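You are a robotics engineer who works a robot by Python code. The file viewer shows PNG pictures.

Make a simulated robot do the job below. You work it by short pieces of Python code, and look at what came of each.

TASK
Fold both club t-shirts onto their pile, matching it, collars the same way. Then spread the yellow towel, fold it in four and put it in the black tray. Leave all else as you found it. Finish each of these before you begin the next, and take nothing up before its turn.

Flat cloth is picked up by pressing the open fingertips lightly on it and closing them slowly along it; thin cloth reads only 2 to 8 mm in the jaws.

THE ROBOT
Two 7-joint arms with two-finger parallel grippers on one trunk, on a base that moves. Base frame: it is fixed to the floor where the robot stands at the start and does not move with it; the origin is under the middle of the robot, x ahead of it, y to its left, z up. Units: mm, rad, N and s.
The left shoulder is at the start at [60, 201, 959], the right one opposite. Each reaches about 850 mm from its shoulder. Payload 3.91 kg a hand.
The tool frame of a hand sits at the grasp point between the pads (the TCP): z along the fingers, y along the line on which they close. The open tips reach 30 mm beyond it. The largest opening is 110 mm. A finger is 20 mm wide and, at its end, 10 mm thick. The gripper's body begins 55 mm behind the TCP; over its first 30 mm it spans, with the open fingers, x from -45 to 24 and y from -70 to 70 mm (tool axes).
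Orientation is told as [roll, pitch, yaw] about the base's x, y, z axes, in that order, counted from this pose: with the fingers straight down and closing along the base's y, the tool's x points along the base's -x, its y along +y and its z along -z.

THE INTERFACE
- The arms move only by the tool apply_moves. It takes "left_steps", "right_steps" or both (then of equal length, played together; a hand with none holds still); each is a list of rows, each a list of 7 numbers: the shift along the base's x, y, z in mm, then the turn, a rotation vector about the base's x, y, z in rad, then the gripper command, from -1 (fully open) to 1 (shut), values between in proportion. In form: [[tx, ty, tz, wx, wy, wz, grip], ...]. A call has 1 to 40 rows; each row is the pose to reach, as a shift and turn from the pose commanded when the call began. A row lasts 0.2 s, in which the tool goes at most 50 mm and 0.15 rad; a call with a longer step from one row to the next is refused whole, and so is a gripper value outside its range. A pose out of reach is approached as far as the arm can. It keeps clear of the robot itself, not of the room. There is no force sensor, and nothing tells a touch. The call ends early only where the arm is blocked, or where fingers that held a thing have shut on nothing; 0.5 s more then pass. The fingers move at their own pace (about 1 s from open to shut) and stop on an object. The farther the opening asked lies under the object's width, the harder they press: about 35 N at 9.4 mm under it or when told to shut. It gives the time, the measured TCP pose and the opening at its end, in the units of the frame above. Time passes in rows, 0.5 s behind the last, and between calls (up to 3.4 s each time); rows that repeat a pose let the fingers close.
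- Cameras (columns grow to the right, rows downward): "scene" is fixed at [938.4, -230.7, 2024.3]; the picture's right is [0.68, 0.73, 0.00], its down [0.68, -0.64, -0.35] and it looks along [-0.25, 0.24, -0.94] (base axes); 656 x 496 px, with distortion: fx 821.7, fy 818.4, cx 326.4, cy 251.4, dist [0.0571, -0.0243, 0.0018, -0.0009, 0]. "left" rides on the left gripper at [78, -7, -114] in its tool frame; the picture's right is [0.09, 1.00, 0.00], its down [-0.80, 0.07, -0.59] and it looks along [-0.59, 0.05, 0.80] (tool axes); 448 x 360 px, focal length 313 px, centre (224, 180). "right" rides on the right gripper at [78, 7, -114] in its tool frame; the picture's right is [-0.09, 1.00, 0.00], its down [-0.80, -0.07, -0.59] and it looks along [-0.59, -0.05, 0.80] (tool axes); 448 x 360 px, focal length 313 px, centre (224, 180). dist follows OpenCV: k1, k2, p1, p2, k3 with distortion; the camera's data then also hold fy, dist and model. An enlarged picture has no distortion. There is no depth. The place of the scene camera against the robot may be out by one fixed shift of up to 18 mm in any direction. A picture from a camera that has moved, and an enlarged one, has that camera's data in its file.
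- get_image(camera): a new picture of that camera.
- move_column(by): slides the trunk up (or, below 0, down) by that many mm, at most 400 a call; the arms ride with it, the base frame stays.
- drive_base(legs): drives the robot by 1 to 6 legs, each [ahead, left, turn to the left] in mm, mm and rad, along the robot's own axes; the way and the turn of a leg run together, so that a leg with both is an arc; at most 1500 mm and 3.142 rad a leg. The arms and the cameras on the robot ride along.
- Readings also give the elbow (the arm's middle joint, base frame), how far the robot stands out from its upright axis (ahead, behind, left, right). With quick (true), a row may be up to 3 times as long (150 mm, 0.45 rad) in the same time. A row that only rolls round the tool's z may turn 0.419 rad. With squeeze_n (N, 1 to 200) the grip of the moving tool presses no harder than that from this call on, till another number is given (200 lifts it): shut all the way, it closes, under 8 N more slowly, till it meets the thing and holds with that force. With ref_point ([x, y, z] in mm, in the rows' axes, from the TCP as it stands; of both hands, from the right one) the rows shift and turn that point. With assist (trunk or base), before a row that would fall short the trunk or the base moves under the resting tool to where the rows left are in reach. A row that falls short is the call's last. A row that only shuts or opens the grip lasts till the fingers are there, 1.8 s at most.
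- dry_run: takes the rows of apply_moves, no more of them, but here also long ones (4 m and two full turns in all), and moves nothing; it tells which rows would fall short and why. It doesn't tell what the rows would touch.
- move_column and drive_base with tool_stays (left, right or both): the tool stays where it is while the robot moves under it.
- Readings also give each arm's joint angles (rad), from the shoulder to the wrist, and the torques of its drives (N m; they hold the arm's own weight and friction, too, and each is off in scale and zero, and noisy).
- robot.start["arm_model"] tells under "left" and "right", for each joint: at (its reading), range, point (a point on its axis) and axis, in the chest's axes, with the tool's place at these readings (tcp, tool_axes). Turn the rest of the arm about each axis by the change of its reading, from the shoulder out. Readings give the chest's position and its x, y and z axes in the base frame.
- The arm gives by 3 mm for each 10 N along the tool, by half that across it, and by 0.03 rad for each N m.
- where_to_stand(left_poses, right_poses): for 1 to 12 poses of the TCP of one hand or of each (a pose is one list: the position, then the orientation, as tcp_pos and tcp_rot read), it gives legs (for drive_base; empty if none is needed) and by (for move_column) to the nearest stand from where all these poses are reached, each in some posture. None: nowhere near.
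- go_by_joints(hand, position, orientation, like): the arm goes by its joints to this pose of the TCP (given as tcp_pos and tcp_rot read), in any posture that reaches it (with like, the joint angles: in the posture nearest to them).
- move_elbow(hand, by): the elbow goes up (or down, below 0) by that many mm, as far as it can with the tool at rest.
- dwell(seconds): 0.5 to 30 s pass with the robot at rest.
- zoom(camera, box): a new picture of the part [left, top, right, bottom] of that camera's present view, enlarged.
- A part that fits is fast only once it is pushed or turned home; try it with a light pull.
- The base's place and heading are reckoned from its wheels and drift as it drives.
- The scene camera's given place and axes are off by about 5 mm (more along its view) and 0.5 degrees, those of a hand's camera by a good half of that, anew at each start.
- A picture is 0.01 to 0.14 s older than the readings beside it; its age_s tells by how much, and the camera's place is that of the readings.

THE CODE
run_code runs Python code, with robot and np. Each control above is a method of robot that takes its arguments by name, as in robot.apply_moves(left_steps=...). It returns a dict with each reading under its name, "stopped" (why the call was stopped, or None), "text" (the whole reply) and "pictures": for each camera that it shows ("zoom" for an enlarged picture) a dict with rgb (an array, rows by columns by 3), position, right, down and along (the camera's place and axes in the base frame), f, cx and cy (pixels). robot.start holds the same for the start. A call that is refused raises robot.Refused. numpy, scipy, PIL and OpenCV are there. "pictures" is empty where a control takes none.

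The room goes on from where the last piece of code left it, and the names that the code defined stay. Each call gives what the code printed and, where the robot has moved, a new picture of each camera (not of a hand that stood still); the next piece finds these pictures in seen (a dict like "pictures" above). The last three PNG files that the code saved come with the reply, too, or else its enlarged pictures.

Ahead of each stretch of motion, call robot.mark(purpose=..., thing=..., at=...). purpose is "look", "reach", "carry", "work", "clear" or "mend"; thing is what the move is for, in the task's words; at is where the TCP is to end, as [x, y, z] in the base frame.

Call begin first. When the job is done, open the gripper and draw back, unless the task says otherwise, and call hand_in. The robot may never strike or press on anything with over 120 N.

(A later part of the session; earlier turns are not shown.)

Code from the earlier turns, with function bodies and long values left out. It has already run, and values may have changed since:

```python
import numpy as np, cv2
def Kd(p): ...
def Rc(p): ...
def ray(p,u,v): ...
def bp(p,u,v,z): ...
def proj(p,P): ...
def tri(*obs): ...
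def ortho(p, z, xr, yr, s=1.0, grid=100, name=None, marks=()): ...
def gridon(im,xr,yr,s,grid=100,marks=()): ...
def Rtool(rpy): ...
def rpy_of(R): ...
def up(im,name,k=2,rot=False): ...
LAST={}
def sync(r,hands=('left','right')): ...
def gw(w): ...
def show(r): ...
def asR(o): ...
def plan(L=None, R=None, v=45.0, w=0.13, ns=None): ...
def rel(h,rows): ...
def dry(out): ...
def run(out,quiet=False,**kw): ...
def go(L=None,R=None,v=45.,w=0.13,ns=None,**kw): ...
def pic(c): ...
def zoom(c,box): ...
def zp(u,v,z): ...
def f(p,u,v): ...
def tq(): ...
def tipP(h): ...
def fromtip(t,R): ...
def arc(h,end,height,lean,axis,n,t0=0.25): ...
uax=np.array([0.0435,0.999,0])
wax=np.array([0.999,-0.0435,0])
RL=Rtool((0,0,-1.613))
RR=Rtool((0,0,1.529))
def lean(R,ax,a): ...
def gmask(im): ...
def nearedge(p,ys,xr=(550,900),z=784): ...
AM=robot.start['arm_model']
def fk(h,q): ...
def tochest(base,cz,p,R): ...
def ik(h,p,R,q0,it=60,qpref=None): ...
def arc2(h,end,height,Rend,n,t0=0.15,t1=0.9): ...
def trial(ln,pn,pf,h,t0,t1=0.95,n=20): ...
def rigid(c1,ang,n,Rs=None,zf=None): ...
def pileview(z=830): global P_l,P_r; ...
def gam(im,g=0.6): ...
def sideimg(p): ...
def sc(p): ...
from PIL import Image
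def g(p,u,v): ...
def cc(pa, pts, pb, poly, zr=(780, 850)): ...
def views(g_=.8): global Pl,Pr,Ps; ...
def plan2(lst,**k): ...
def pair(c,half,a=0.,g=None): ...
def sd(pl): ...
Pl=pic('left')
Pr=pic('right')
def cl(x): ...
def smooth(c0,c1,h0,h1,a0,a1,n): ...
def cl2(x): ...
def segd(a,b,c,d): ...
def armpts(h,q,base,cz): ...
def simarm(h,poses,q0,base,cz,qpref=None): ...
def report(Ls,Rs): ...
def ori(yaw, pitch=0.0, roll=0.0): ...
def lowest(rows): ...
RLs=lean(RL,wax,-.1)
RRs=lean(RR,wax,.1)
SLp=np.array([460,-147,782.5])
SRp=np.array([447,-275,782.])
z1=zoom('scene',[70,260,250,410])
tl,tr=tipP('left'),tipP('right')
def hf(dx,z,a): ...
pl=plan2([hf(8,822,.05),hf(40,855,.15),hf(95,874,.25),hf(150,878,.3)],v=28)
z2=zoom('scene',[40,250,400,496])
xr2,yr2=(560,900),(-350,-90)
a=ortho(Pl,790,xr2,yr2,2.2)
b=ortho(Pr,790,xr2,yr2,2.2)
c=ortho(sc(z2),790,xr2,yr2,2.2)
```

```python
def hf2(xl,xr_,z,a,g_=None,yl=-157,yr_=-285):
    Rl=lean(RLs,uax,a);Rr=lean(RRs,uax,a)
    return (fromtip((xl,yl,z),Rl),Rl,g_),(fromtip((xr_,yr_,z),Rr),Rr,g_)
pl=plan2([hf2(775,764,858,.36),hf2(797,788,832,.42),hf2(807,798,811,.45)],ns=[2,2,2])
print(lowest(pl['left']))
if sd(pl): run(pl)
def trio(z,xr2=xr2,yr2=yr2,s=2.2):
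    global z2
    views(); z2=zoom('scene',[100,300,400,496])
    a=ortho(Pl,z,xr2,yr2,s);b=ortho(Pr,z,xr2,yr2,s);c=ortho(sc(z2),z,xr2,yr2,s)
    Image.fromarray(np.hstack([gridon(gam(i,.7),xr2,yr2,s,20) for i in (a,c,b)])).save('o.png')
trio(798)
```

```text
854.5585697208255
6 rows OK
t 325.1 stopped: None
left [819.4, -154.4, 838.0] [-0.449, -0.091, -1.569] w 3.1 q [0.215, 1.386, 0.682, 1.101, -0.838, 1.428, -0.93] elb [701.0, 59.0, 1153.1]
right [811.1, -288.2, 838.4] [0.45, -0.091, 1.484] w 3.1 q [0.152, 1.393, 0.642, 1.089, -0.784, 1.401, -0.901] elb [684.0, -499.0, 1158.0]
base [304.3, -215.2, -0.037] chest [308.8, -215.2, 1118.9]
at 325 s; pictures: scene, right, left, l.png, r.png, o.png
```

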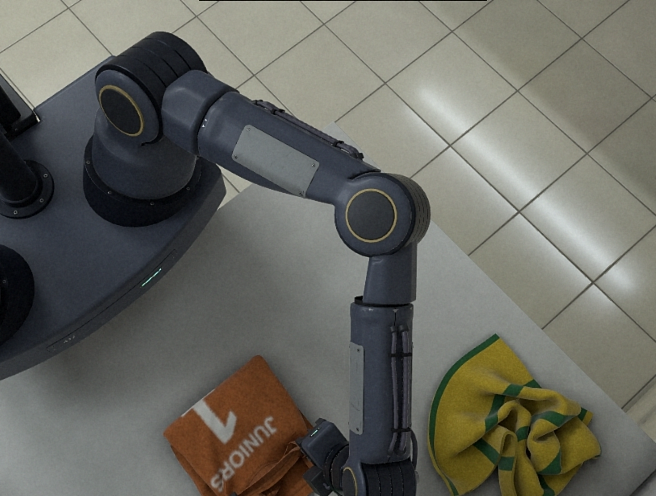

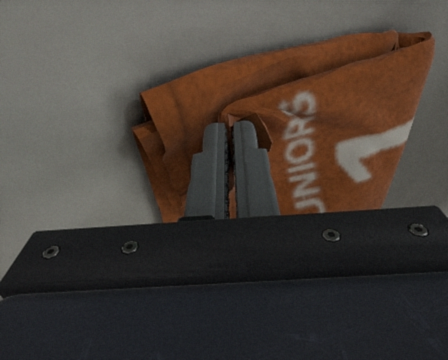

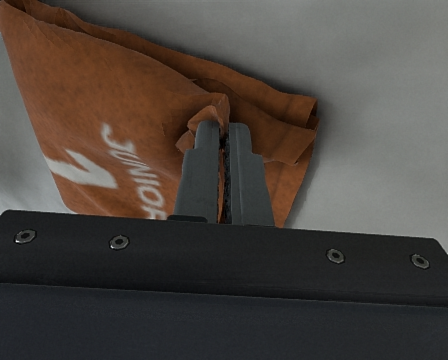

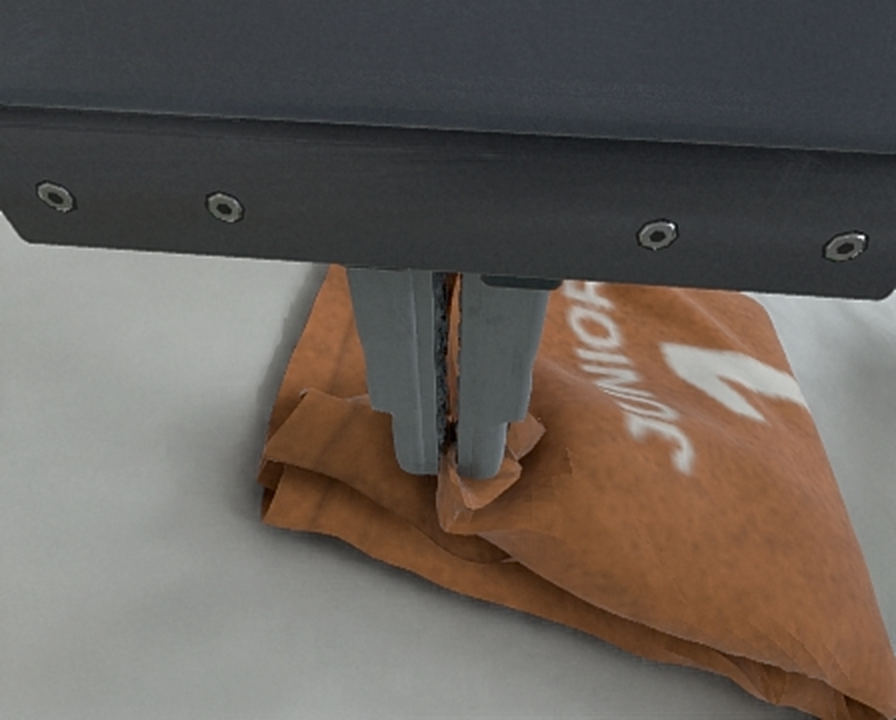

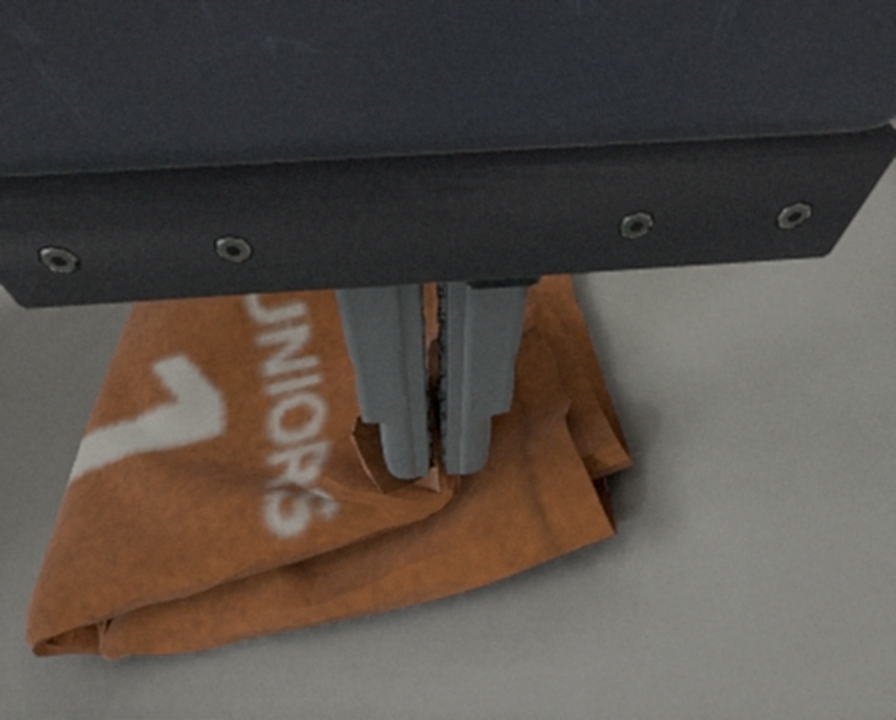

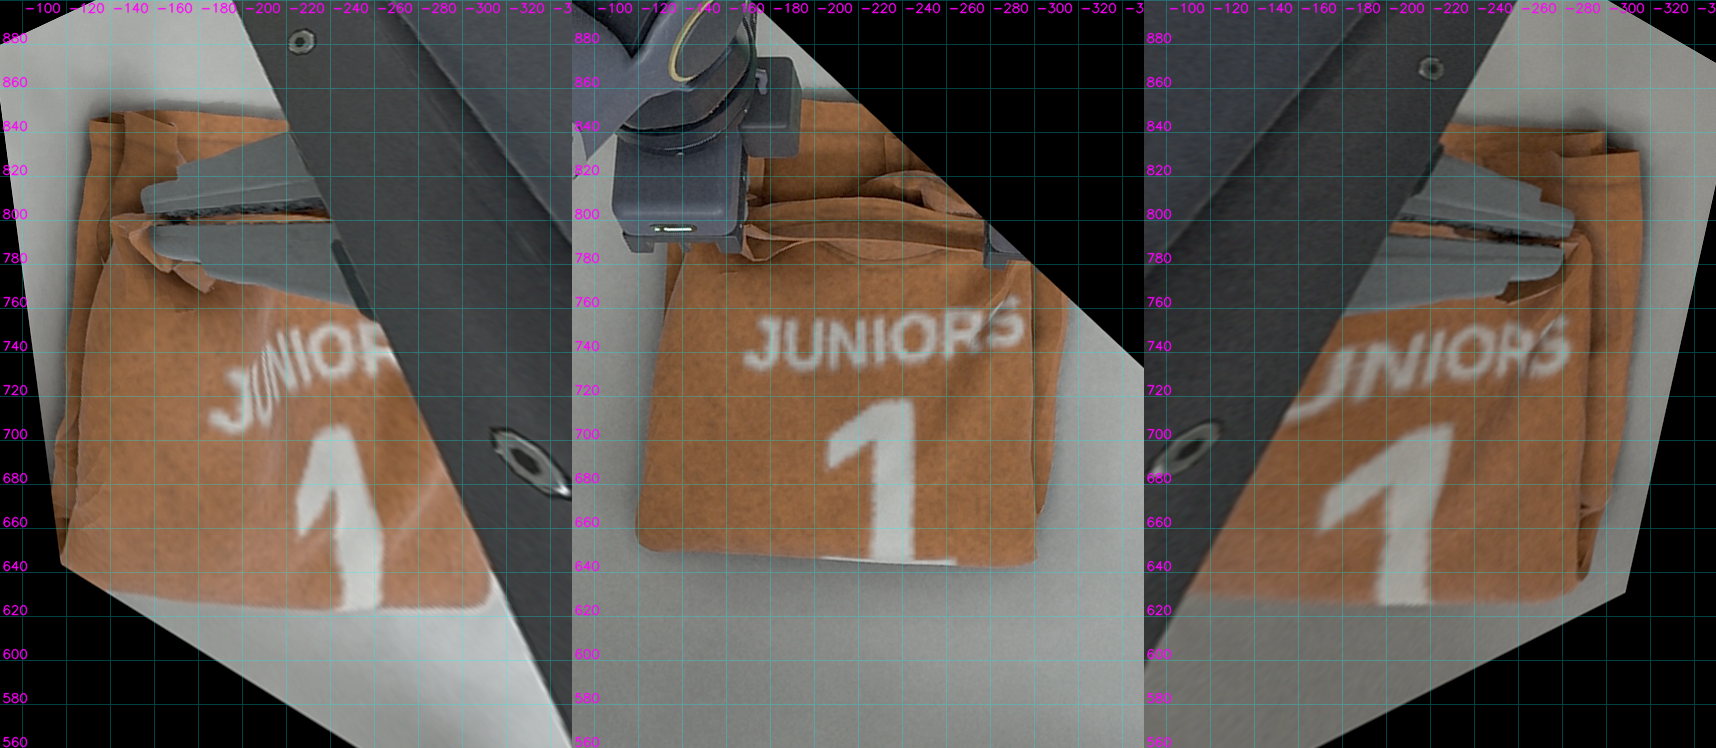

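```python
robot.mark(purpose='clear',thing='orange club t-shirt',at=[800,-130,910])
pl=plan2([hf2(812,799,811,.45,None,-160,-288),hf2(820,807,816,.45,gw(20),-160,-288),hf2(842,829,835,.4,gw(22),-160,-288),hf2(835,822,885,.2,gw(24),-135,-312)],ns=[1,3,2,2])
if sd(pl): run(pl)
trio(800)
```

```text
8 rows OK
t 327.5 stopped: None
left [840.6, -132.4, 914.7] [-0.204, -0.096, -1.592] w 24.2 q [0.264, 1.145, 0.742, 1.311, -0.906, 1.307, -0.869] elb [675.0, 96.0, 1223.0]
right [827.9, -315.0, 915.3] [0.204, -0.101, 1.506] w 23.4 q [0.204, 1.136, 0.693, 1.321, -0.857, 1.269, -0.836] elb [654.0, -537.0, 1231.0]
base [304.3, -215.2, -0.037] chest [308.6, -215.2, 1118.9]
at 327 s; pictures: scene, right, left, l.png, r.png, o.png
```

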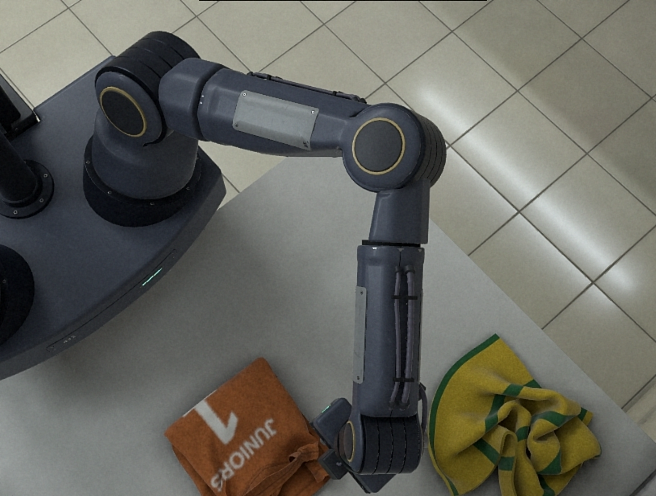

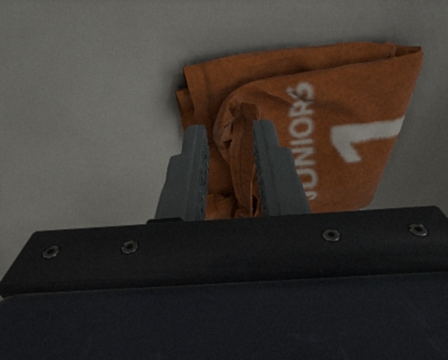

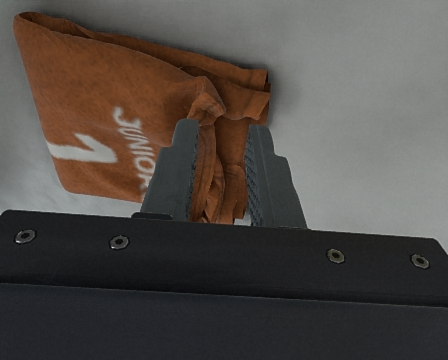

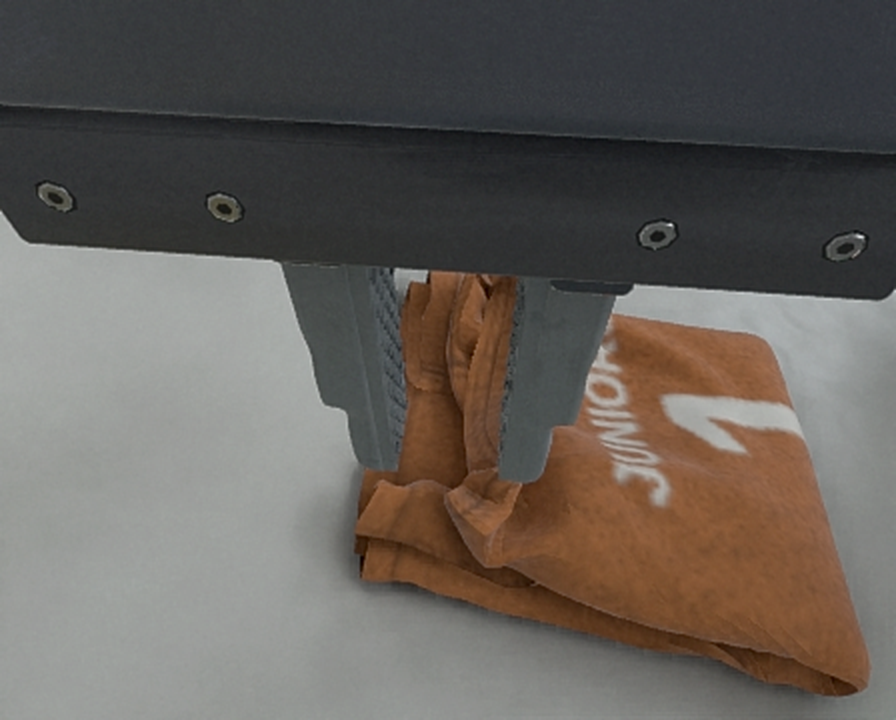

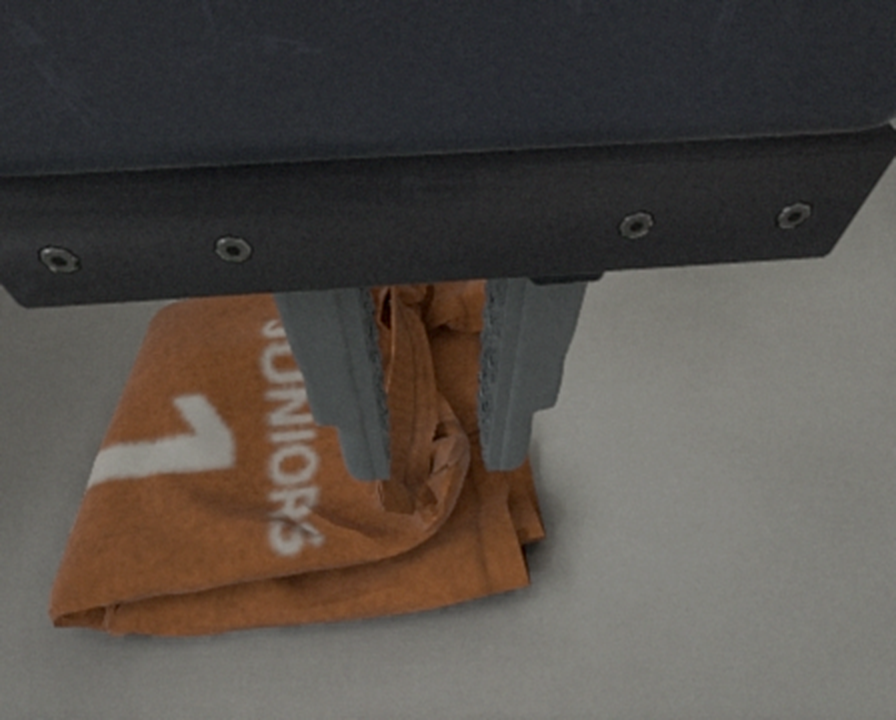

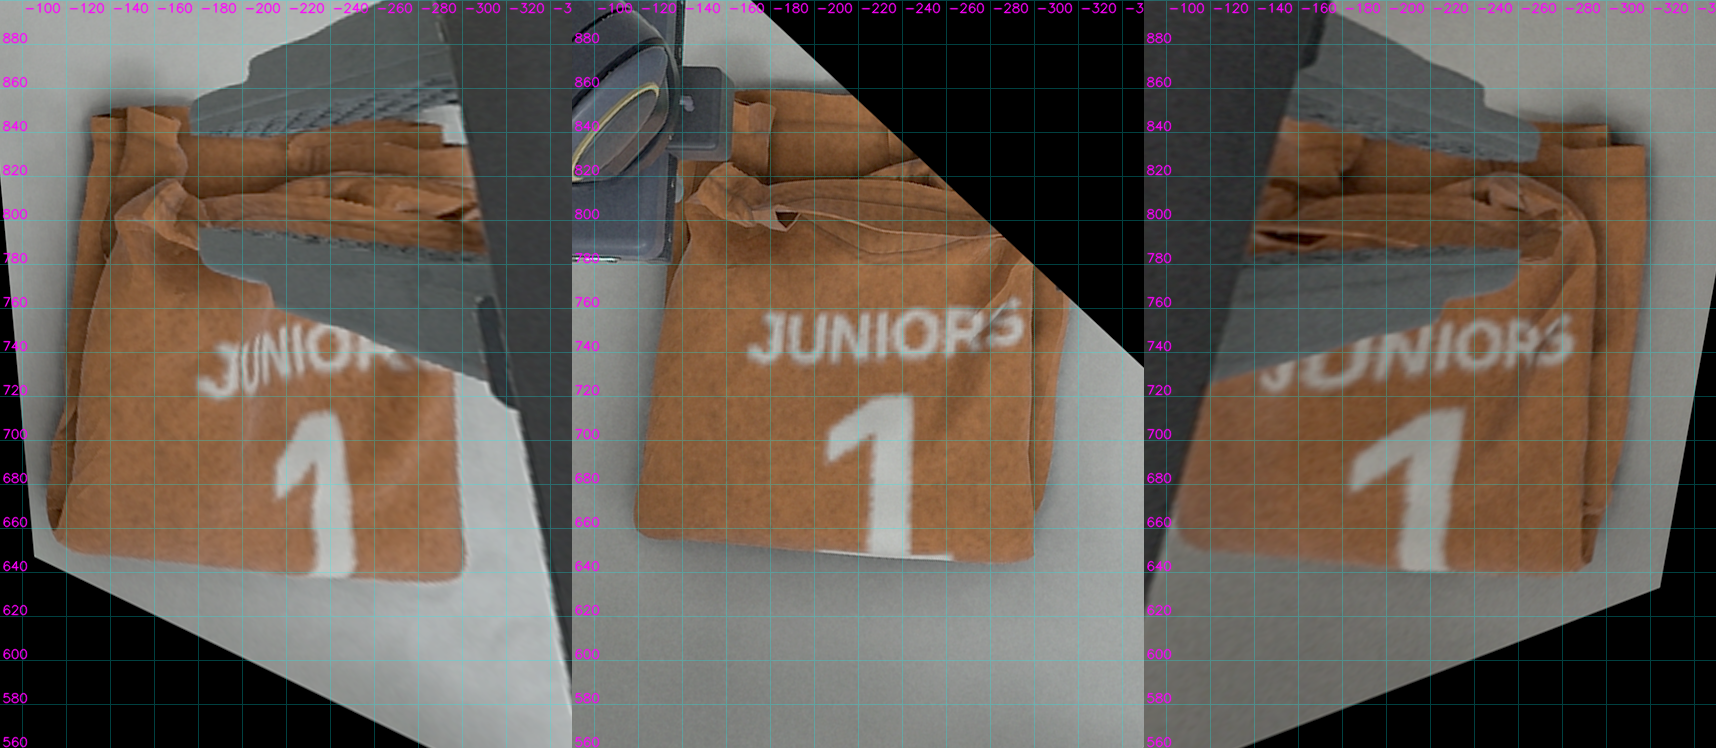

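```python
z3=zoom('right',[180,60,340,220]); up(gam(z3['rgb'],.6),'r.png',2,True)
z4=zoom('left',[100,50,260,210]); up(gam(z4['rgb'],.7),'l.png',2,True)
z1=zoom('scene',[200,410,330,496]); up(gam(z1['rgb'],.6),'s.png',2)
print('1 top',tri(f(Pl,668,395),f(Pr,232,466)), '1 tip',tri(f(Pl,718,455),f(Pr,178,398)))
```

```text
1 top (array([ 714.64320282, -238.31987322,  805.85177716]), [1.450404262215843, 1.4504042622154512]) 1 tip (array([ 695.8680571 , -202.44209314,  815.82077838]), [5.078527056454187, 5.078527056454341])
at 327 s; pictures: r.png, l.png, s.png
```

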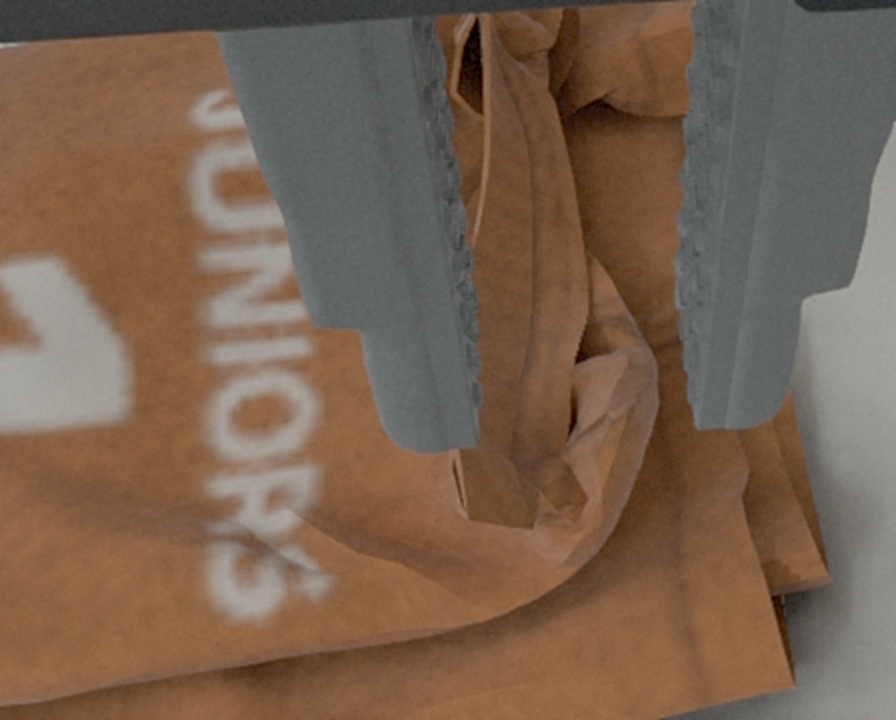

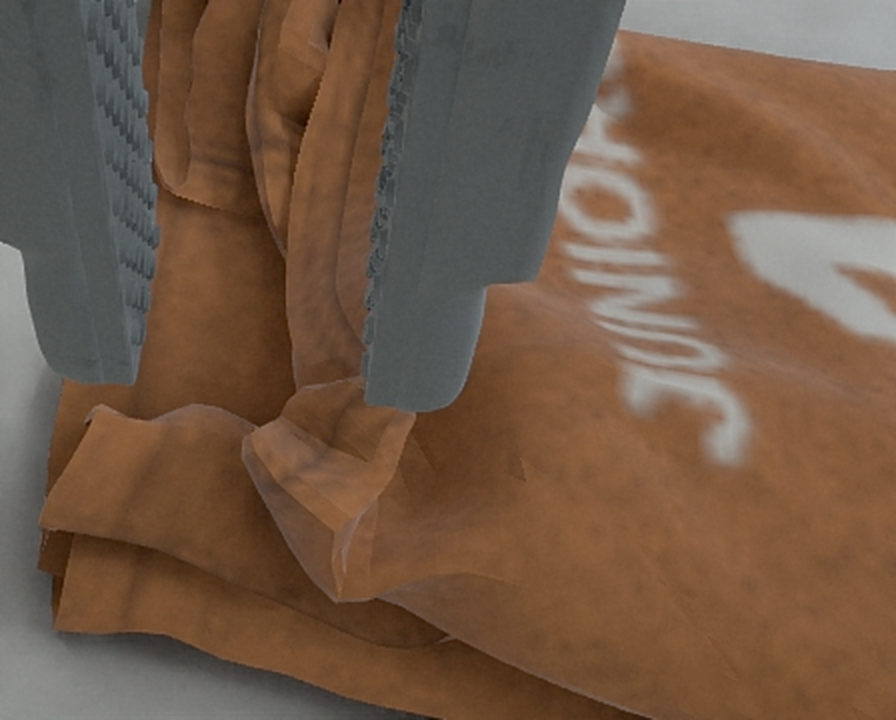

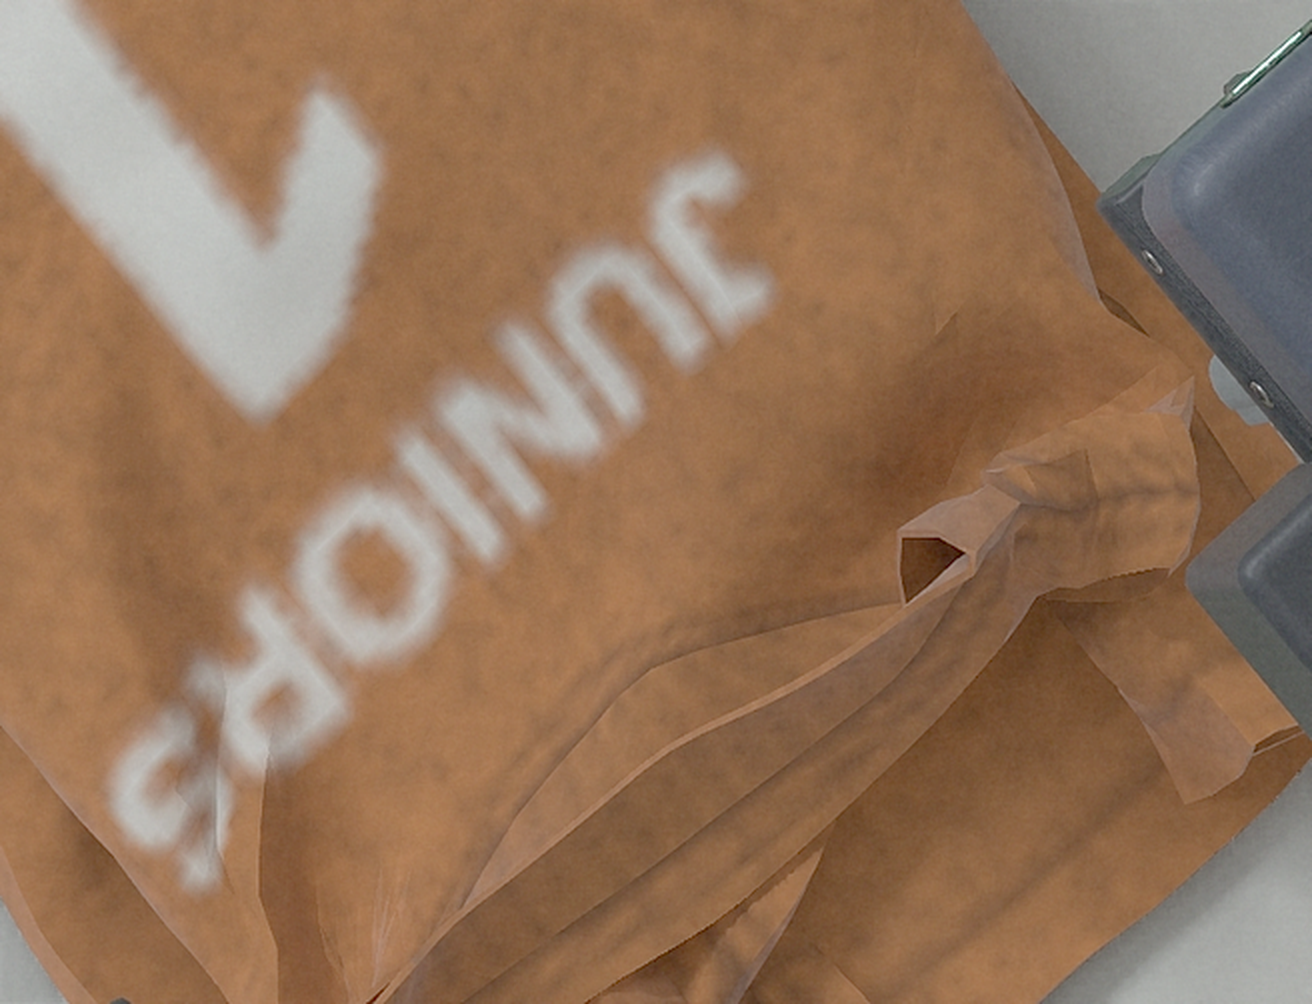

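```python
print('J top',tri(f(z4,730,450),g(z1,735,165)))
print('O L/R',tri(f(z4,605,190),f(z3,262,412)),'O L/s',tri(f(z4,605,190),g(z1,372,570)),'O R/s',tri(f(z3,262,412),g(z1,372,570)))
print('S',tri(f(z3,245,585),g(z1,160,790)))
print('neck B R/s',tri(f(z3,452,60),g(z1,900,535)), tri(f(z3,485,18),g(z1,970,550)))
print('corner B',tri(f(z4,342,598),g(z1,1190,380)),tri(f(z4,245,440),g(z1,1172,575)))
print('kink',tri(f(z4,525,470),g(z1,945,320)))
for z in (810,820,830): print(z,bp(*f(z3,468,520),z).round(0),bp(*f(z3,460,450),z).round(0),bp(*f(z3,655,370),z).round(0))
print(tri(f(z3,590,255),f(z4,285,255)),tri(f(z3,645,345),f(z4,250,100)))
```

```text
J top (array([ 741.71154991, -169.34934238,  823.94035474]), [3.0807369323669174, 3.080736932366983])
O L/R (array([ 743.11555667, -242.15788786,  801.83057066]), [0.2685515765879636, 0.2685515765880523]) O L/s (array([ 744.96531514, -244.79088658,  799.95436414]), [3.198237855696542, 3.19823785569664]) O R/s (array([ 747.70774716, -246.54534051,  808.10913215]), [1.5617331909759238, 1.5617331909759133])
S (array([ 751.41611447, -288.1740118 ,  819.29979594]), [2.078424310035066, 2.0784243100351545])
neck B R/s (array([ 797.02602692, -189.12945141,  831.87291528]), [2.560817754465519, 2.5608177544657127]) (array([ 805.56218586, -183.46014049,  835.64290007]), [2.6108625728993182, 2.610862572899324])
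corner B (array([ 805.66147292, -141.56243883,  805.42623473]), [3.4518952914167187, 3.451895291416574]) (array([ 824.42329522, -162.98870417,  812.3940874 ]), [3.472407514010259, 3.4724075140101722])
kink (array([ 777.42986354, -162.167572  ,  818.96323084]), [3.1640293092456866, 3.1640293092458074])
810 [ 785. -281.  810.] [ 785. -267.  810.] [ 822. -260.  810.]
820 [ 788. -287.  820.] [ 787. -273.  820.] [ 823. -266.  820.]
830 [ 791. -293.  830.] [ 790. -280.  830.] [ 824. -273.  830.]
(array([ 811.49003832, -216.39628724,  793.98364966]), [0.01220001292768177, 0.0122000129276966]) (array([ 821.26167029, -248.76949934,  803.02236699]), [1.001509603249851, 1.001509603249673])
at 327 s; pictures: none, as the robot has not moved
```

```python
robot.mark(purpose='work',thing='orange club t-shirt, brush the collar flat',at=[850,-170,838])
RLw=lean(RL,wax,-.26); RRw=lean(RR,wax,.26)
def sw(l,r_,g_=None): return (fromtip(l,RLw),RLw,g_),(fromtip(r_,RRw),RRw,g_)
pl=plan2([sw((775,-170,862),(765,-274,858),1.),sw((764,-176,822),(755,-267,812)),sw((785,-176,816),(778,-267,806)),sw((815,-176,813),(808,-268,804)),sw((858,-176,806),(848,-269,800)),sw((868,-160,850),(858,-285,846))],ns=[4,2,1,2,3,2])
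if sd(pl): run(pl)
trio(805)
```

```text
14 rows OK
t 330.7 stopped: None
left [868.3, -151.9, 879.4] [-0.002, -0.26, -1.616] w 0.0 q [0.34, 1.194, 0.757, 1.37, -0.997, 0.998, -0.885] elb [674.0, 114.0, 1200.0]
right [858.0, -292.8, 875.9] [0.002, -0.263, 1.532] w 0.0 q [0.265, 1.196, 0.7, 1.375, -0.962, 0.948, -0.838] elb [657.0, -550.0, 1207.0]
base [304.3, -215.2, -0.037] chest [308.7, -215.2, 1118.7]
at 331 s; pictures: scene, right, left, l.png, r.png, o.png
```

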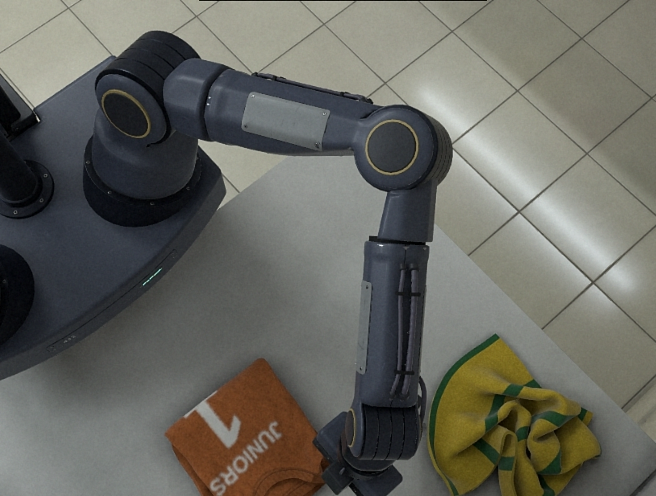

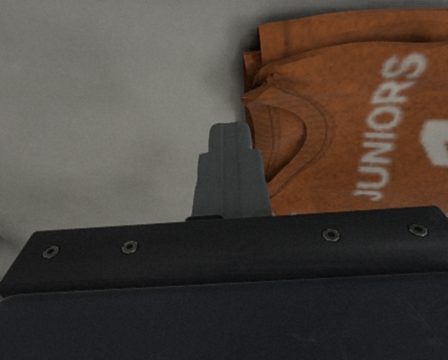

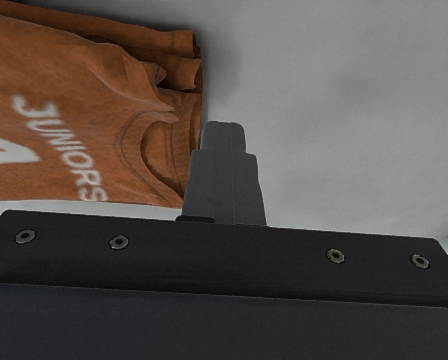

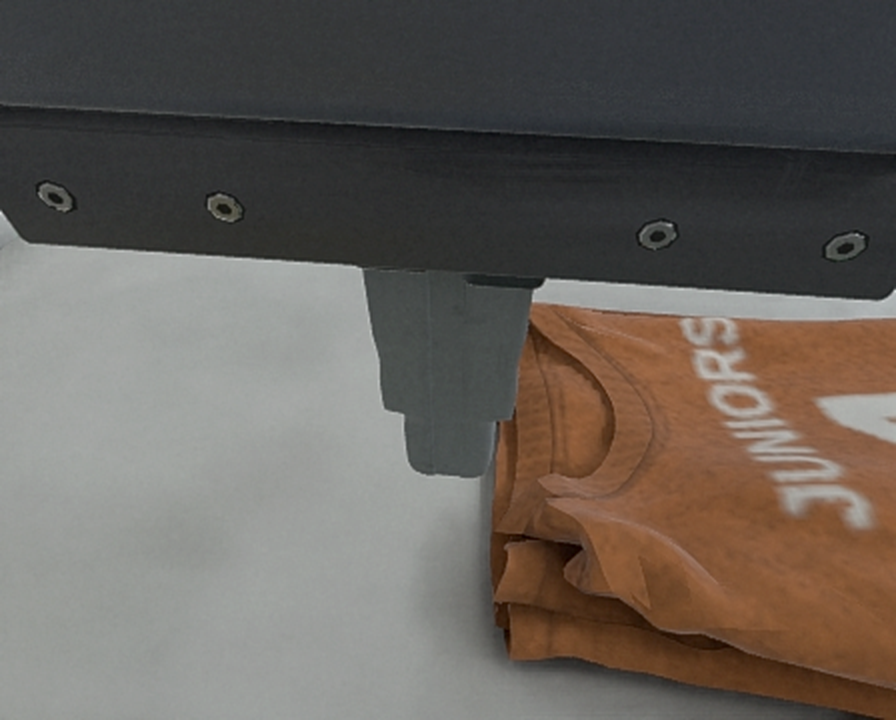

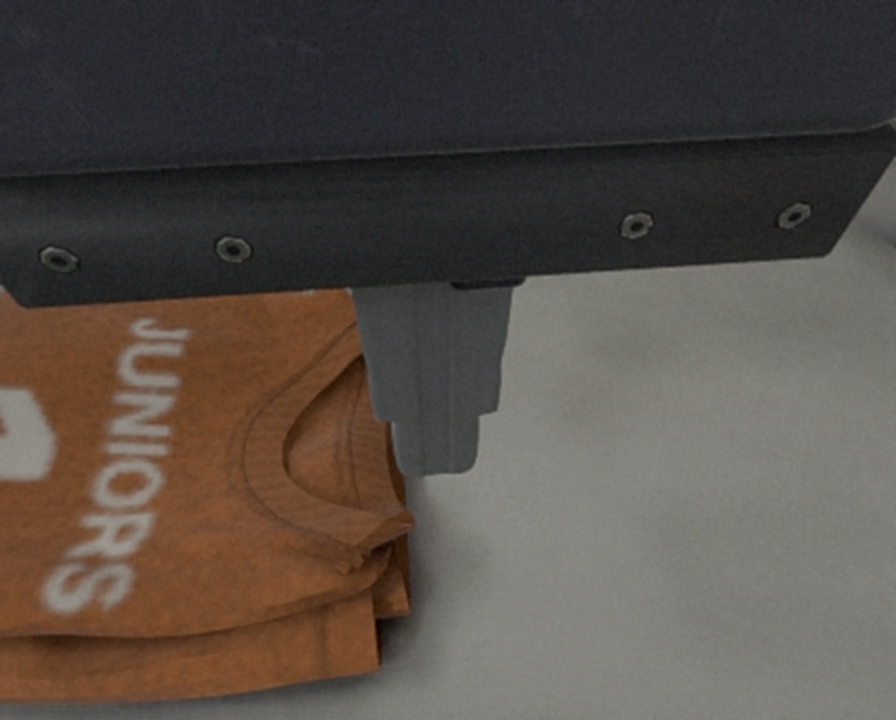

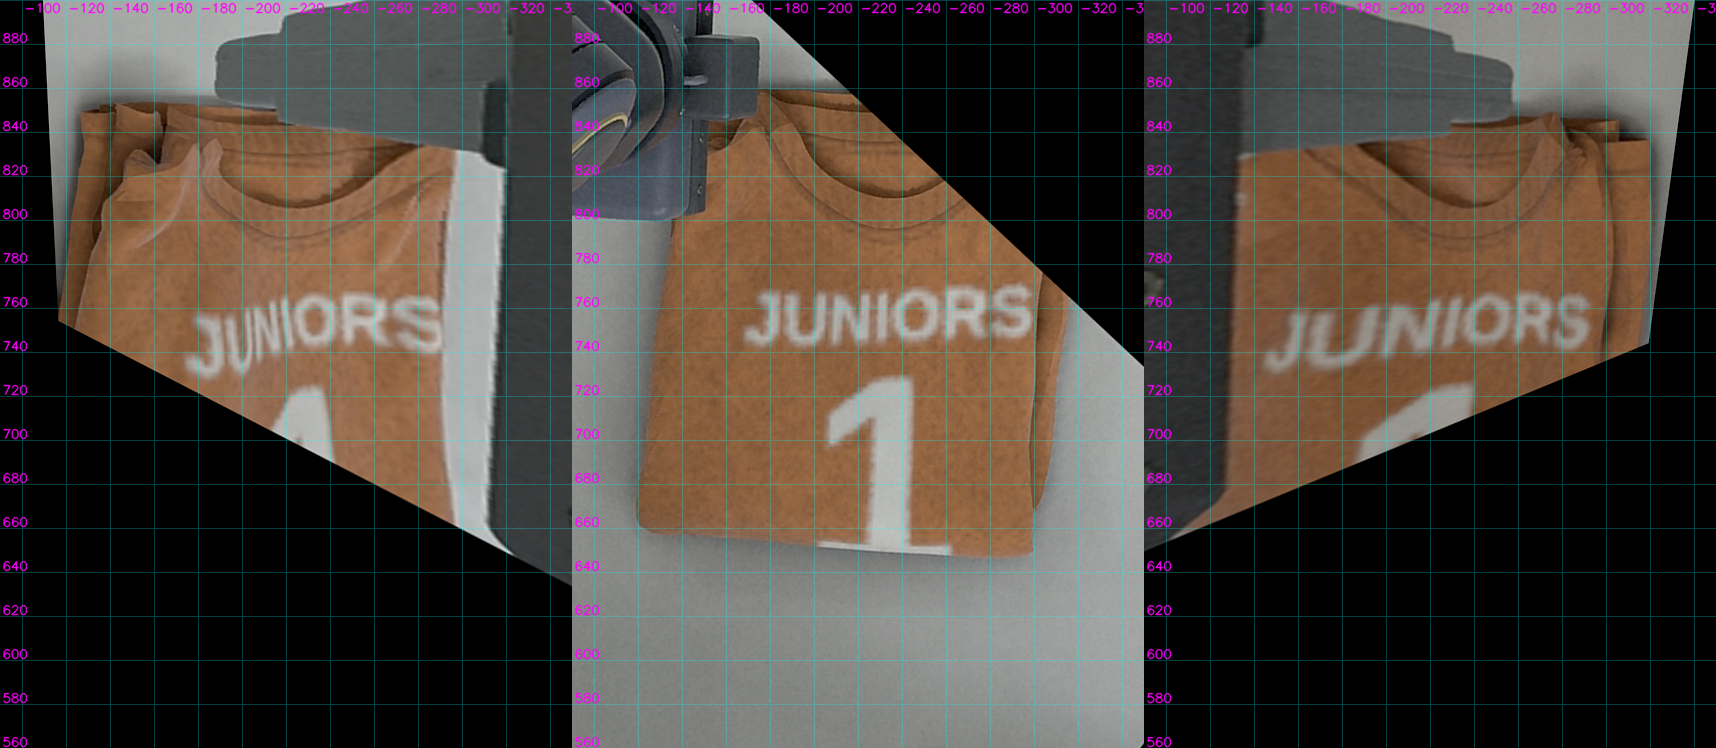

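```python
print(AM['left']['tcp'])
def horiz(h,tilt,splay=0.2,yaw=0.):
    R=lean(RL if h=='left' else RR,uax,-(np.pi/2-tilt))
    return lean(R,(0,0,1),(-splay if h=='left' else splay)+yaw)
print(horiz('left',.2)[:,2],horiz('left',.2)[:,0])
for bx in (-136,-220):
  for cz_ in (1118,1000):
    b_=[bx,-198.,-.037];print('base',bx,'chest',cz_)
    P={}
    for h,s in(('left',1),('right',-1)):
        poses=[]
        for t,ti in(((425,-205+55*s,840),1.3),((380,-205+55*s,840),.8),((340,-205+55*s,795),.2),((400,-205+55*s,790),.2),((400,-205+55*s,1000),-.1),((560,-205+55*s,1000),0),((500,-205+55*s,865),.3)):
            R=horiz(h,ti);poses.append((fromtip(t,R),R))
        P[h]=simarm(h,poses,LAST[h+'_joint angles'],b_,cz_)
    report(P['left'],P['right'])
Ps=pic('scene');ortho(Ps,0,(-900,700),(-900,900),0.6,200,'o.png');
```

```text
[489.0, 225.5, 68.2]
[ 0.95113678 -0.23630665 -0.19874104] [ 0.24086309  0.97055825 -0.0012862 ]
base -136 chest 1118
L [ 0.15  1.1   0.54  1.59 -1.38  0.78 -0.6 ] 0 0.0 elb [ 234.   85. 1246.] | R [ 0.05  1.12  0.47  1.54 -1.32  0.77 -0.58] 0 0.0 elb [ 220. -477. 1251.] d 113
L [ 0.24  1.13  0.48  2.09 -2.63  0.92  0.53] 0 0.0 elb [ 233.  109. 1231.] | R [ 0.08  1.12  0.38  2.04 -2.58  0.9   0.63] 0 0.0 elb [ 218. -485. 1248.] d 118
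L [-0.51  1.73 -0.37  2.02 -2.83  1.77  1.77] 0 0.0 elb [ 217. -181. 1124.] | R [-0.48  1.7  -0.28  1.99 -2.83  1.74  1.66] 0 0.0 elb [ 220. -252. 1131.] d 71
L [-0.57  1.73 -0.51  1.88 -2.83  1.55  1.87] 0 0.0 elb [ 207. -196. 1130.] | R [-0.53  1.69 -0.4   1.84 -2.83  1.53  1.73] 0 0.0 elb [ 214. -240. 1141.] d 45
L [-0.75  1.32 -0.61  2.2  -2.83  1.71  1.89] 0 0.0 elb [ 164. -190. 1273.] | R [-0.71  1.27 -0.46  2.16 -2.82  1.69  1.72] 0 0.0 elb [ 169. -249. 1285.] d 60
L [-0.89  1.71 -1.24  1.71 -2.83  1.06  2.5 ] 6 0.03 elb [ 132. -268. 1164.] | R [-0.84  1.48 -0.95  1.66 -2.83  1.04  2.11] 4 0.02 elb [ 151. -185. 1232.] d 41
L [-1.01  2.02 -1.26  1.79 -2.83  0.97  2.8 ] 17 0.1 elb [  85. -297. 1069.] | R [-0.9   1.7  -0.94  1.75 -2.83  0.95  2.29] 11 0.07 elb [ 135. -148. 1169.] d 56
base -136 chest 1000
L [ 0.17  0.91  0.72  1.58 -1.18  1.   -0.75] 0 0.0 elb [ 199.  104. 1181.] | R [ 0.06  0.93  0.64  1.53 -1.13  0.99 -0.72] 0 0.0 elb [ 184. -496. 1186.] d 113
L [ 0.15  0.75  0.56  2.15 -2.22  0.74  0.34] 0 0.0 elb [ 163.  109. 1223.] | R [-0.03  0.76  0.44  2.11 -2.17  0.73  0.41] 0 0.0 elb [ 146. -489. 1234.] d 118
L [-0.69  1.38 -0.44  2.32 -2.83  1.65  1.81] 1 0.01 elb [ 182. -185. 1133.] | R [-0.57  1.32 -0.26  2.28 -2.83  1.65  1.6 ] 1 0.0 elb [ 197. -274. 1141.] d 90
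L [-0.87  1.51 -0.73  2.15 -2.83  1.4   2.09] 2 0.01 elb [ 141. -242. 1109.] | R [-0.73  1.36 -0.5   2.11 -2.83  1.41  1.79] 1 0.01 elb [ 172. -229. 1141.] d 18
L [-1.23  1.24 -1.13  2.33 -2.83  1.32  2.23] 15 0.08 elb [  30. -249. 1206.] | R [-1.02  0.94 -0.73  2.28 -2.83  1.35  1.75] 5 0.02 elb [  65. -257. 1268.] d 40
L [-1.02  1.55 -1.45  1.8  -2.83  0.97  2.7 ] 52 0.31 elb [ 100. -273. 1107.] | R [-0.8   1.03 -0.76  1.73 -2.83  0.89  1.8 ] 30 0.19 elb [ 124. -273. 1235.] d 80
L [-0.91  1.3  -0.99  1.97 -2.83  0.96  2.25] 61 0.36 elb [ 123. -218. 1174.] | R [-0.47  0.98 -0.27  1.89 -2.83  0.9   1.39] 21 0.13 elb [ 170. -356. 1221.] d 144
base -220 chest 1118
L [ 0.15  1.26  0.61  1.21 -1.27  0.91 -0.91] 0 0.0 elb [ 170.   70. 1200.] | R [ 0.05  1.29  0.56  1.14 -1.21  0.91 -0.88] 0 0.0 elb [ 156. -461. 1201.] d 113
L [ 0.24  1.15  0.49  1.8  -2.5   0.71  0.32] 0 0.0 elb [ 153.  106. 1222.] | R [ 0.07  1.16  0.37  1.75 -2.45  0.69  0.43] 0 0.0 elb [ 140. -480. 1239.] d 118
L [-0.6   1.73 -0.58  1.83 -2.83  1.47  1.92] 0 0.0 elb [ 118. -203. 1134.] | R [-0.55  1.67 -0.45  1.79 -2.83  1.45  1.76] 0 0.0 elb [ 126. -234. 1147.] d 35
L [-0.61  1.78 -0.72  1.65 -2.83  1.28  2.02] 0 0.0 elb [ 111. -212. 1118.] | R [-0.57  1.71 -0.57  1.6  -2.83  1.25  1.83] 0 0.0 elb [ 123. -227. 1137.] d 25
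L [-0.81  1.44 -0.85  1.95 -2.83  1.44  2.07] 0 0.0 elb [  71. -221. 1242.] | R [-0.75  1.34 -0.66  1.9  -2.83  1.42  1.84] 0 0.0 elb [  81. -226. 1267.] d 19
L [-0.73  1.83 -1.46  1.36 -2.83  0.85  2.65] 4 0.03 elb [  82. -243. 1111.] | R [-0.72  1.62 -1.11  1.29 -2.83  0.81  2.21] 3 0.02 elb [  94. -196. 1181.] d 51
L [-0.81  2.03 -1.46  1.49 -2.83  0.82  2.92] 41 0.21 elb [  47. -265. 1054.] | R [-0.79  1.79 -1.11  1.43 -2.83  0.74  2.44] 20 0.14 elb [  74. -164. 1131.] d 47
base -220 chest 1000
L [ 0.12  1.08  0.73  1.2  -1.15  1.11 -0.98] 0 0.0 elb [ 148.   78. 1138.] | R [ 0.02  1.11  0.66  1.13 -1.11  1.11 -0.96] 0 0.0 elb [ 134. -469. 1139.] d 113
L [ 0.14  0.84  0.51  1.86 -2.07  0.61  0.08] 0 0.0 elb [ 100.  103. 1202.] | R [-0.02  0.85  0.39  1.81 -2.02  0.59  0.14] 0 0.0 elb [  85. -482. 1212.] d 118
L [-0.81  1.44 -0.72  2.1  -2.83  1.35  2.02] 15 0.07 elb [  73. -220. 1124.] | R [-0.7   1.34 -0.51  2.05 -2.83  1.33  1.77] 8 0.04 elb [  90. -238. 1148.] d 30
L [-0.97  1.76 -1.08  1.9  -2.83  1.12  2.48] 10 0.05 elb [  27. -285. 1033.] | R [-0.85  1.51 -0.8   1.85 -2.83  1.11  2.06] 6 0.03 elb [  66. -180. 1106.] d 44
L [-1.17  1.68 -1.46  2.05 -2.83  1.12  2.73] 21 0.11 elb [ -33. -307. 1074.] | R [-1.12  1.28 -1.1   2.   -2.83  1.11  2.16] 11 0.06 elb [ -16. -167. 1192.] d 56
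L [-0.82  1.75 -1.7   1.45 -2.83  0.81  2.97] 47 0.29 elb [  66. -256. 1028.] | R [-0.79  1.31 -1.05  1.37 -2.83  0.69  2.17] 31 0.24 elb [  71. -223. 1162.] d 94
L [-0.91  1.78 -1.49  1.68 -2.83  0.9   2.97] 79 0.48 elb [  41. -276. 1023.] | R [-0.29  1.06 -0.12  1.57 -2.83  0.7   1.22] 18 0.14 elb [ 117. -389. 1185.] d 152
at 331 s; pictures: o.png
```

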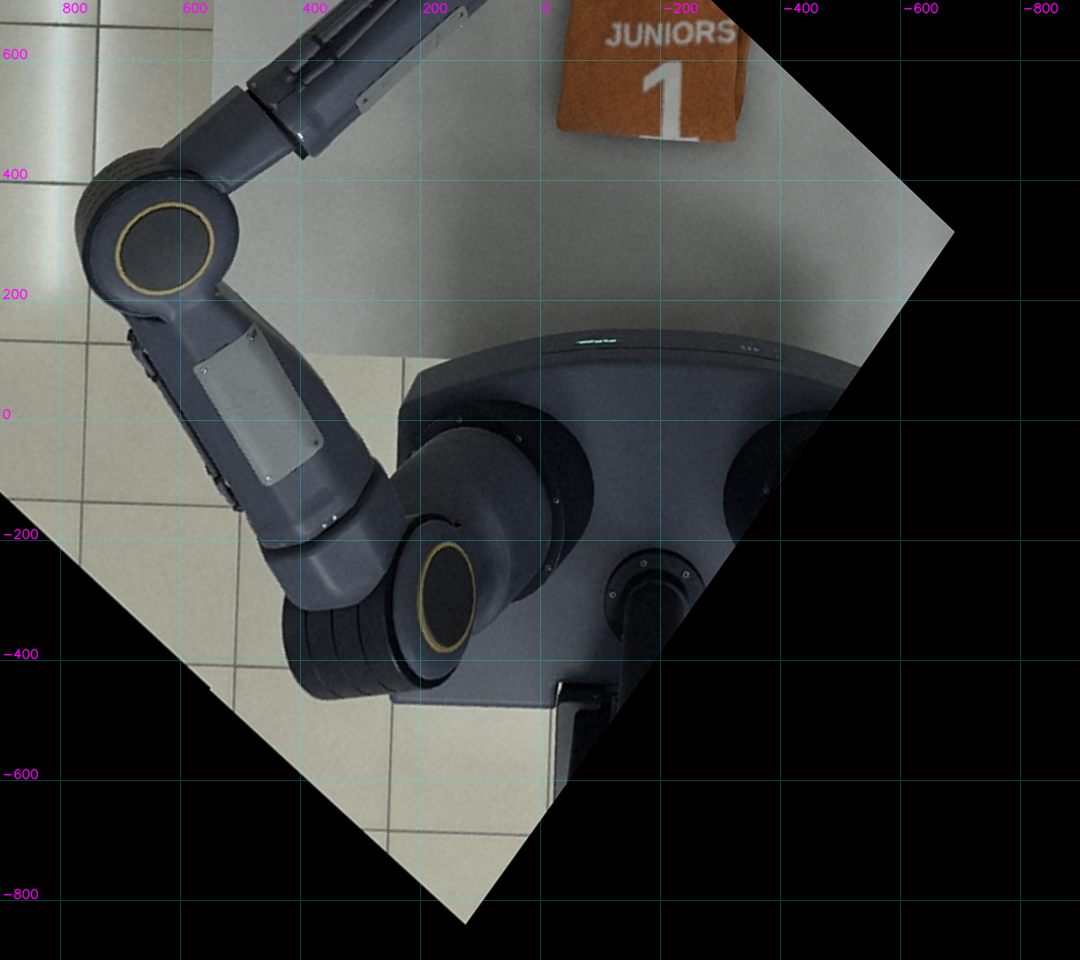

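```python
q2=[0.4,1.3,0.5,2.0,0.6,-1.4,-1.8]
for bx in (-136,-200):
  for cz_ in (1118,):
    b_=[bx,-198.,-.037];print('base',bx,'chest',cz_)
    P={}
    for h,s in(('left',1),('right',-1)):
        poses=[]
        for t,ti in(((340,-205+55*s,840),.25),((340,-205+55*s,795),.2),((400,-205+55*s,790),.2),((400,-205+55*s,1000),-.1),((560,-205+55*s,1000),0),((500,-205+55*s,865),.3)):
            R=horiz(h,ti);poses.append((fromtip(t,R),R))
        P[h]=simarm(h,poses,q2,b_,cz_,qpref=q2)
    report(P['left'],P['right'])
    print([np.round(x[3][2]) for x in P['left']])
# where the things seen on the floor earlier lie
Rq_=Rtool((0.595,-0.002,3.072));pq=np.array([500.2,-246.8,821.7])
pc=dict(position=pq+Rq_@np.array([78,-7,-114.]),right=Rq_@np.array([.09,1,0]),down=Rq_@np.array([-.8,.07,-.59]),along=Rq_@np.array([-.59,.05,.8]),f=313,cx=224,cy=180)
for u,v in((187,345),(145,385),(183,297),(300,290),(340,315)): print(bp(*f(pc,u,v),0).round(0))
```

```text
base -136 chest 1118
L [ 0.03  1.46  0.05  2.17 -0.11 -1.74 -2.04] 0 0.0 elb [ 269.   11. 1150.] | R [-0.02  1.48  0.1   2.14 -0.03 -1.74 -2.05] 0 0.0 elb [ 254. -417. 1149.] d 122
L [ 0.01  1.62 -0.03  2.02 -0.15 -1.81 -1.96] 0 0.0 elb [ 270.  -13. 1101.] | R [-0.03  1.64  0.02  1.99 -0.08 -1.8  -1.98] 0 0.0 elb [ 255. -395. 1100.] d 122
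L [ 0.07  1.56  0.01  1.88 -0.19 -1.6  -1.99] 0 0.0 elb [ 271.   12. 1114.] | R [ 0.01  1.59  0.05  1.84 -0.11 -1.59 -2.01] 0 0.0 elb [ 255. -417. 1112.] d 122
L [ 0.04  1.15  0.17  2.2  -0.2  -1.76 -2.1 ] 0 0.0 elb [ 242.   49. 1245.] | R [-0.03  1.18  0.2   2.16 -0.11 -1.77 -2.12] 0 0.0 elb [ 229. -447. 1243.] d 122
L [ 0.12  1.12  0.27  1.71 -0.19 -1.13 -2.09] 0 0.0 elb [ 237.   75. 1245.] | R [ 0.03  1.17  0.28  1.66 -0.09 -1.15 -2.14] 0 0.0 elb [ 226. -469. 1239.] d 122
L [ 0.14  1.26  0.22  1.79 -0.09 -1.1  -2.15] 0 0.0 elb [ 254.   67. 1199.] | R [ 0.07  1.31  0.24  1.74  0.01 -1.12 -2.19] 0 0.0 elb [ 241. -464. 1194.] d 121
[array([119., -95., 898.]), array([116., -94., 842.]), array([176., -94., 837.]), array([173., -94., 977.]), array([ 332.,  -93., 1000.]), array([282., -96., 935.])]
base -200 chest 1118
L [ 0.09  1.38  0.11  2.02 -0.14 -1.5  -2.07] 0 0.0 elb [ 201.   40. 1167.] | R [ 0.03  1.42  0.14  1.98 -0.05 -1.51 -2.1 ] 0 0.0 elb [ 186. -441. 1164.] d 122
L [ 0.07  1.54  0.02  1.88 -0.19 -1.58 -1.99] 0 0.0 elb [ 206.   15. 1120.] | R [ 0.02  1.57  0.06  1.84 -0.11 -1.58 -2.02] 0 0.0 elb [ 191. -419. 1117.] d 122
L [ 0.1   1.52  0.05  1.71 -0.21 -1.38 -1.99] 0 0.0 elb [ 206.   27. 1123.] | R [ 0.04  1.56  0.08  1.66 -0.13 -1.38 -2.02] 0 0.0 elb [ 191. -428. 1118.] d 122
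L [ 0.09  1.13  0.2   2.01 -0.23 -1.54 -2.08] 0 0.0 elb [ 175.   64. 1246.] | R [ 0.01  1.17  0.22  1.97 -0.14 -1.56 -2.12] 0 0.0 elb [ 163. -460. 1242.] d 122
L [ 0.1   1.19  0.26  1.45 -0.22 -0.95 -2.04] 0 0.0 elb [ 183.   62. 1226.] | R [ 0.01  1.24  0.26  1.39 -0.11 -0.96 -2.11] 0 0.0 elb [ 172. -454. 1219.] d 122
L [ 0.14  1.3   0.23  1.56 -0.09 -0.9  -2.14] 0 0.0 elb [ 194.   63. 1188.] | R [ 0.06  1.35  0.24  1.51  0.01 -0.92 -2.2 ] 0 0.0 elb [ 181. -457. 1183.] d 121
[array([119., -95., 898.]), array([116., -94., 842.]), array([176., -94., 837.]), array([173., -94., 977.]), array([ 332.,  -93., 1000.]), array([282., -96., 935.])]
[ -898. -2037.     0.]
[ -789. -2238.     0.]
[-1247. -2223.     0.]
[ -869. -1438.    -0.]
[ -650. -1221.     0.]
at 331 s; pictures: none, as the robot has not moved
```

```python
robot.mark(purpose='reach',thing='folded orange t-shirt, its fold end',at=[715,-150,820])
r=robot.drive_base(legs=[[-160,0,0]]);sync(r);show(r)
trio(803)
```

```text
t 332.4 stopped: None
left [707.6, -146.8, 879.3] [-0.002, -0.26, -1.618] w 0.0 q [0.34, 1.194, 0.757, 1.372, -0.998, 0.997, -0.883] elb [515.0, 119.0, 1200.0]
right [697.4, -287.2, 876.2] [0.0, -0.263, 1.531] w 0.0 q [0.265, 1.196, 0.7, 1.377, -0.963, 0.946, -0.838] elb [496.0, -544.0, 1207.0]
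base [143.9, -210.8, -0.037] chest [148.3, -208.9, 1118.8]
at 332 s; pictures: scene, right, left, l.png, r.png, o.png
```

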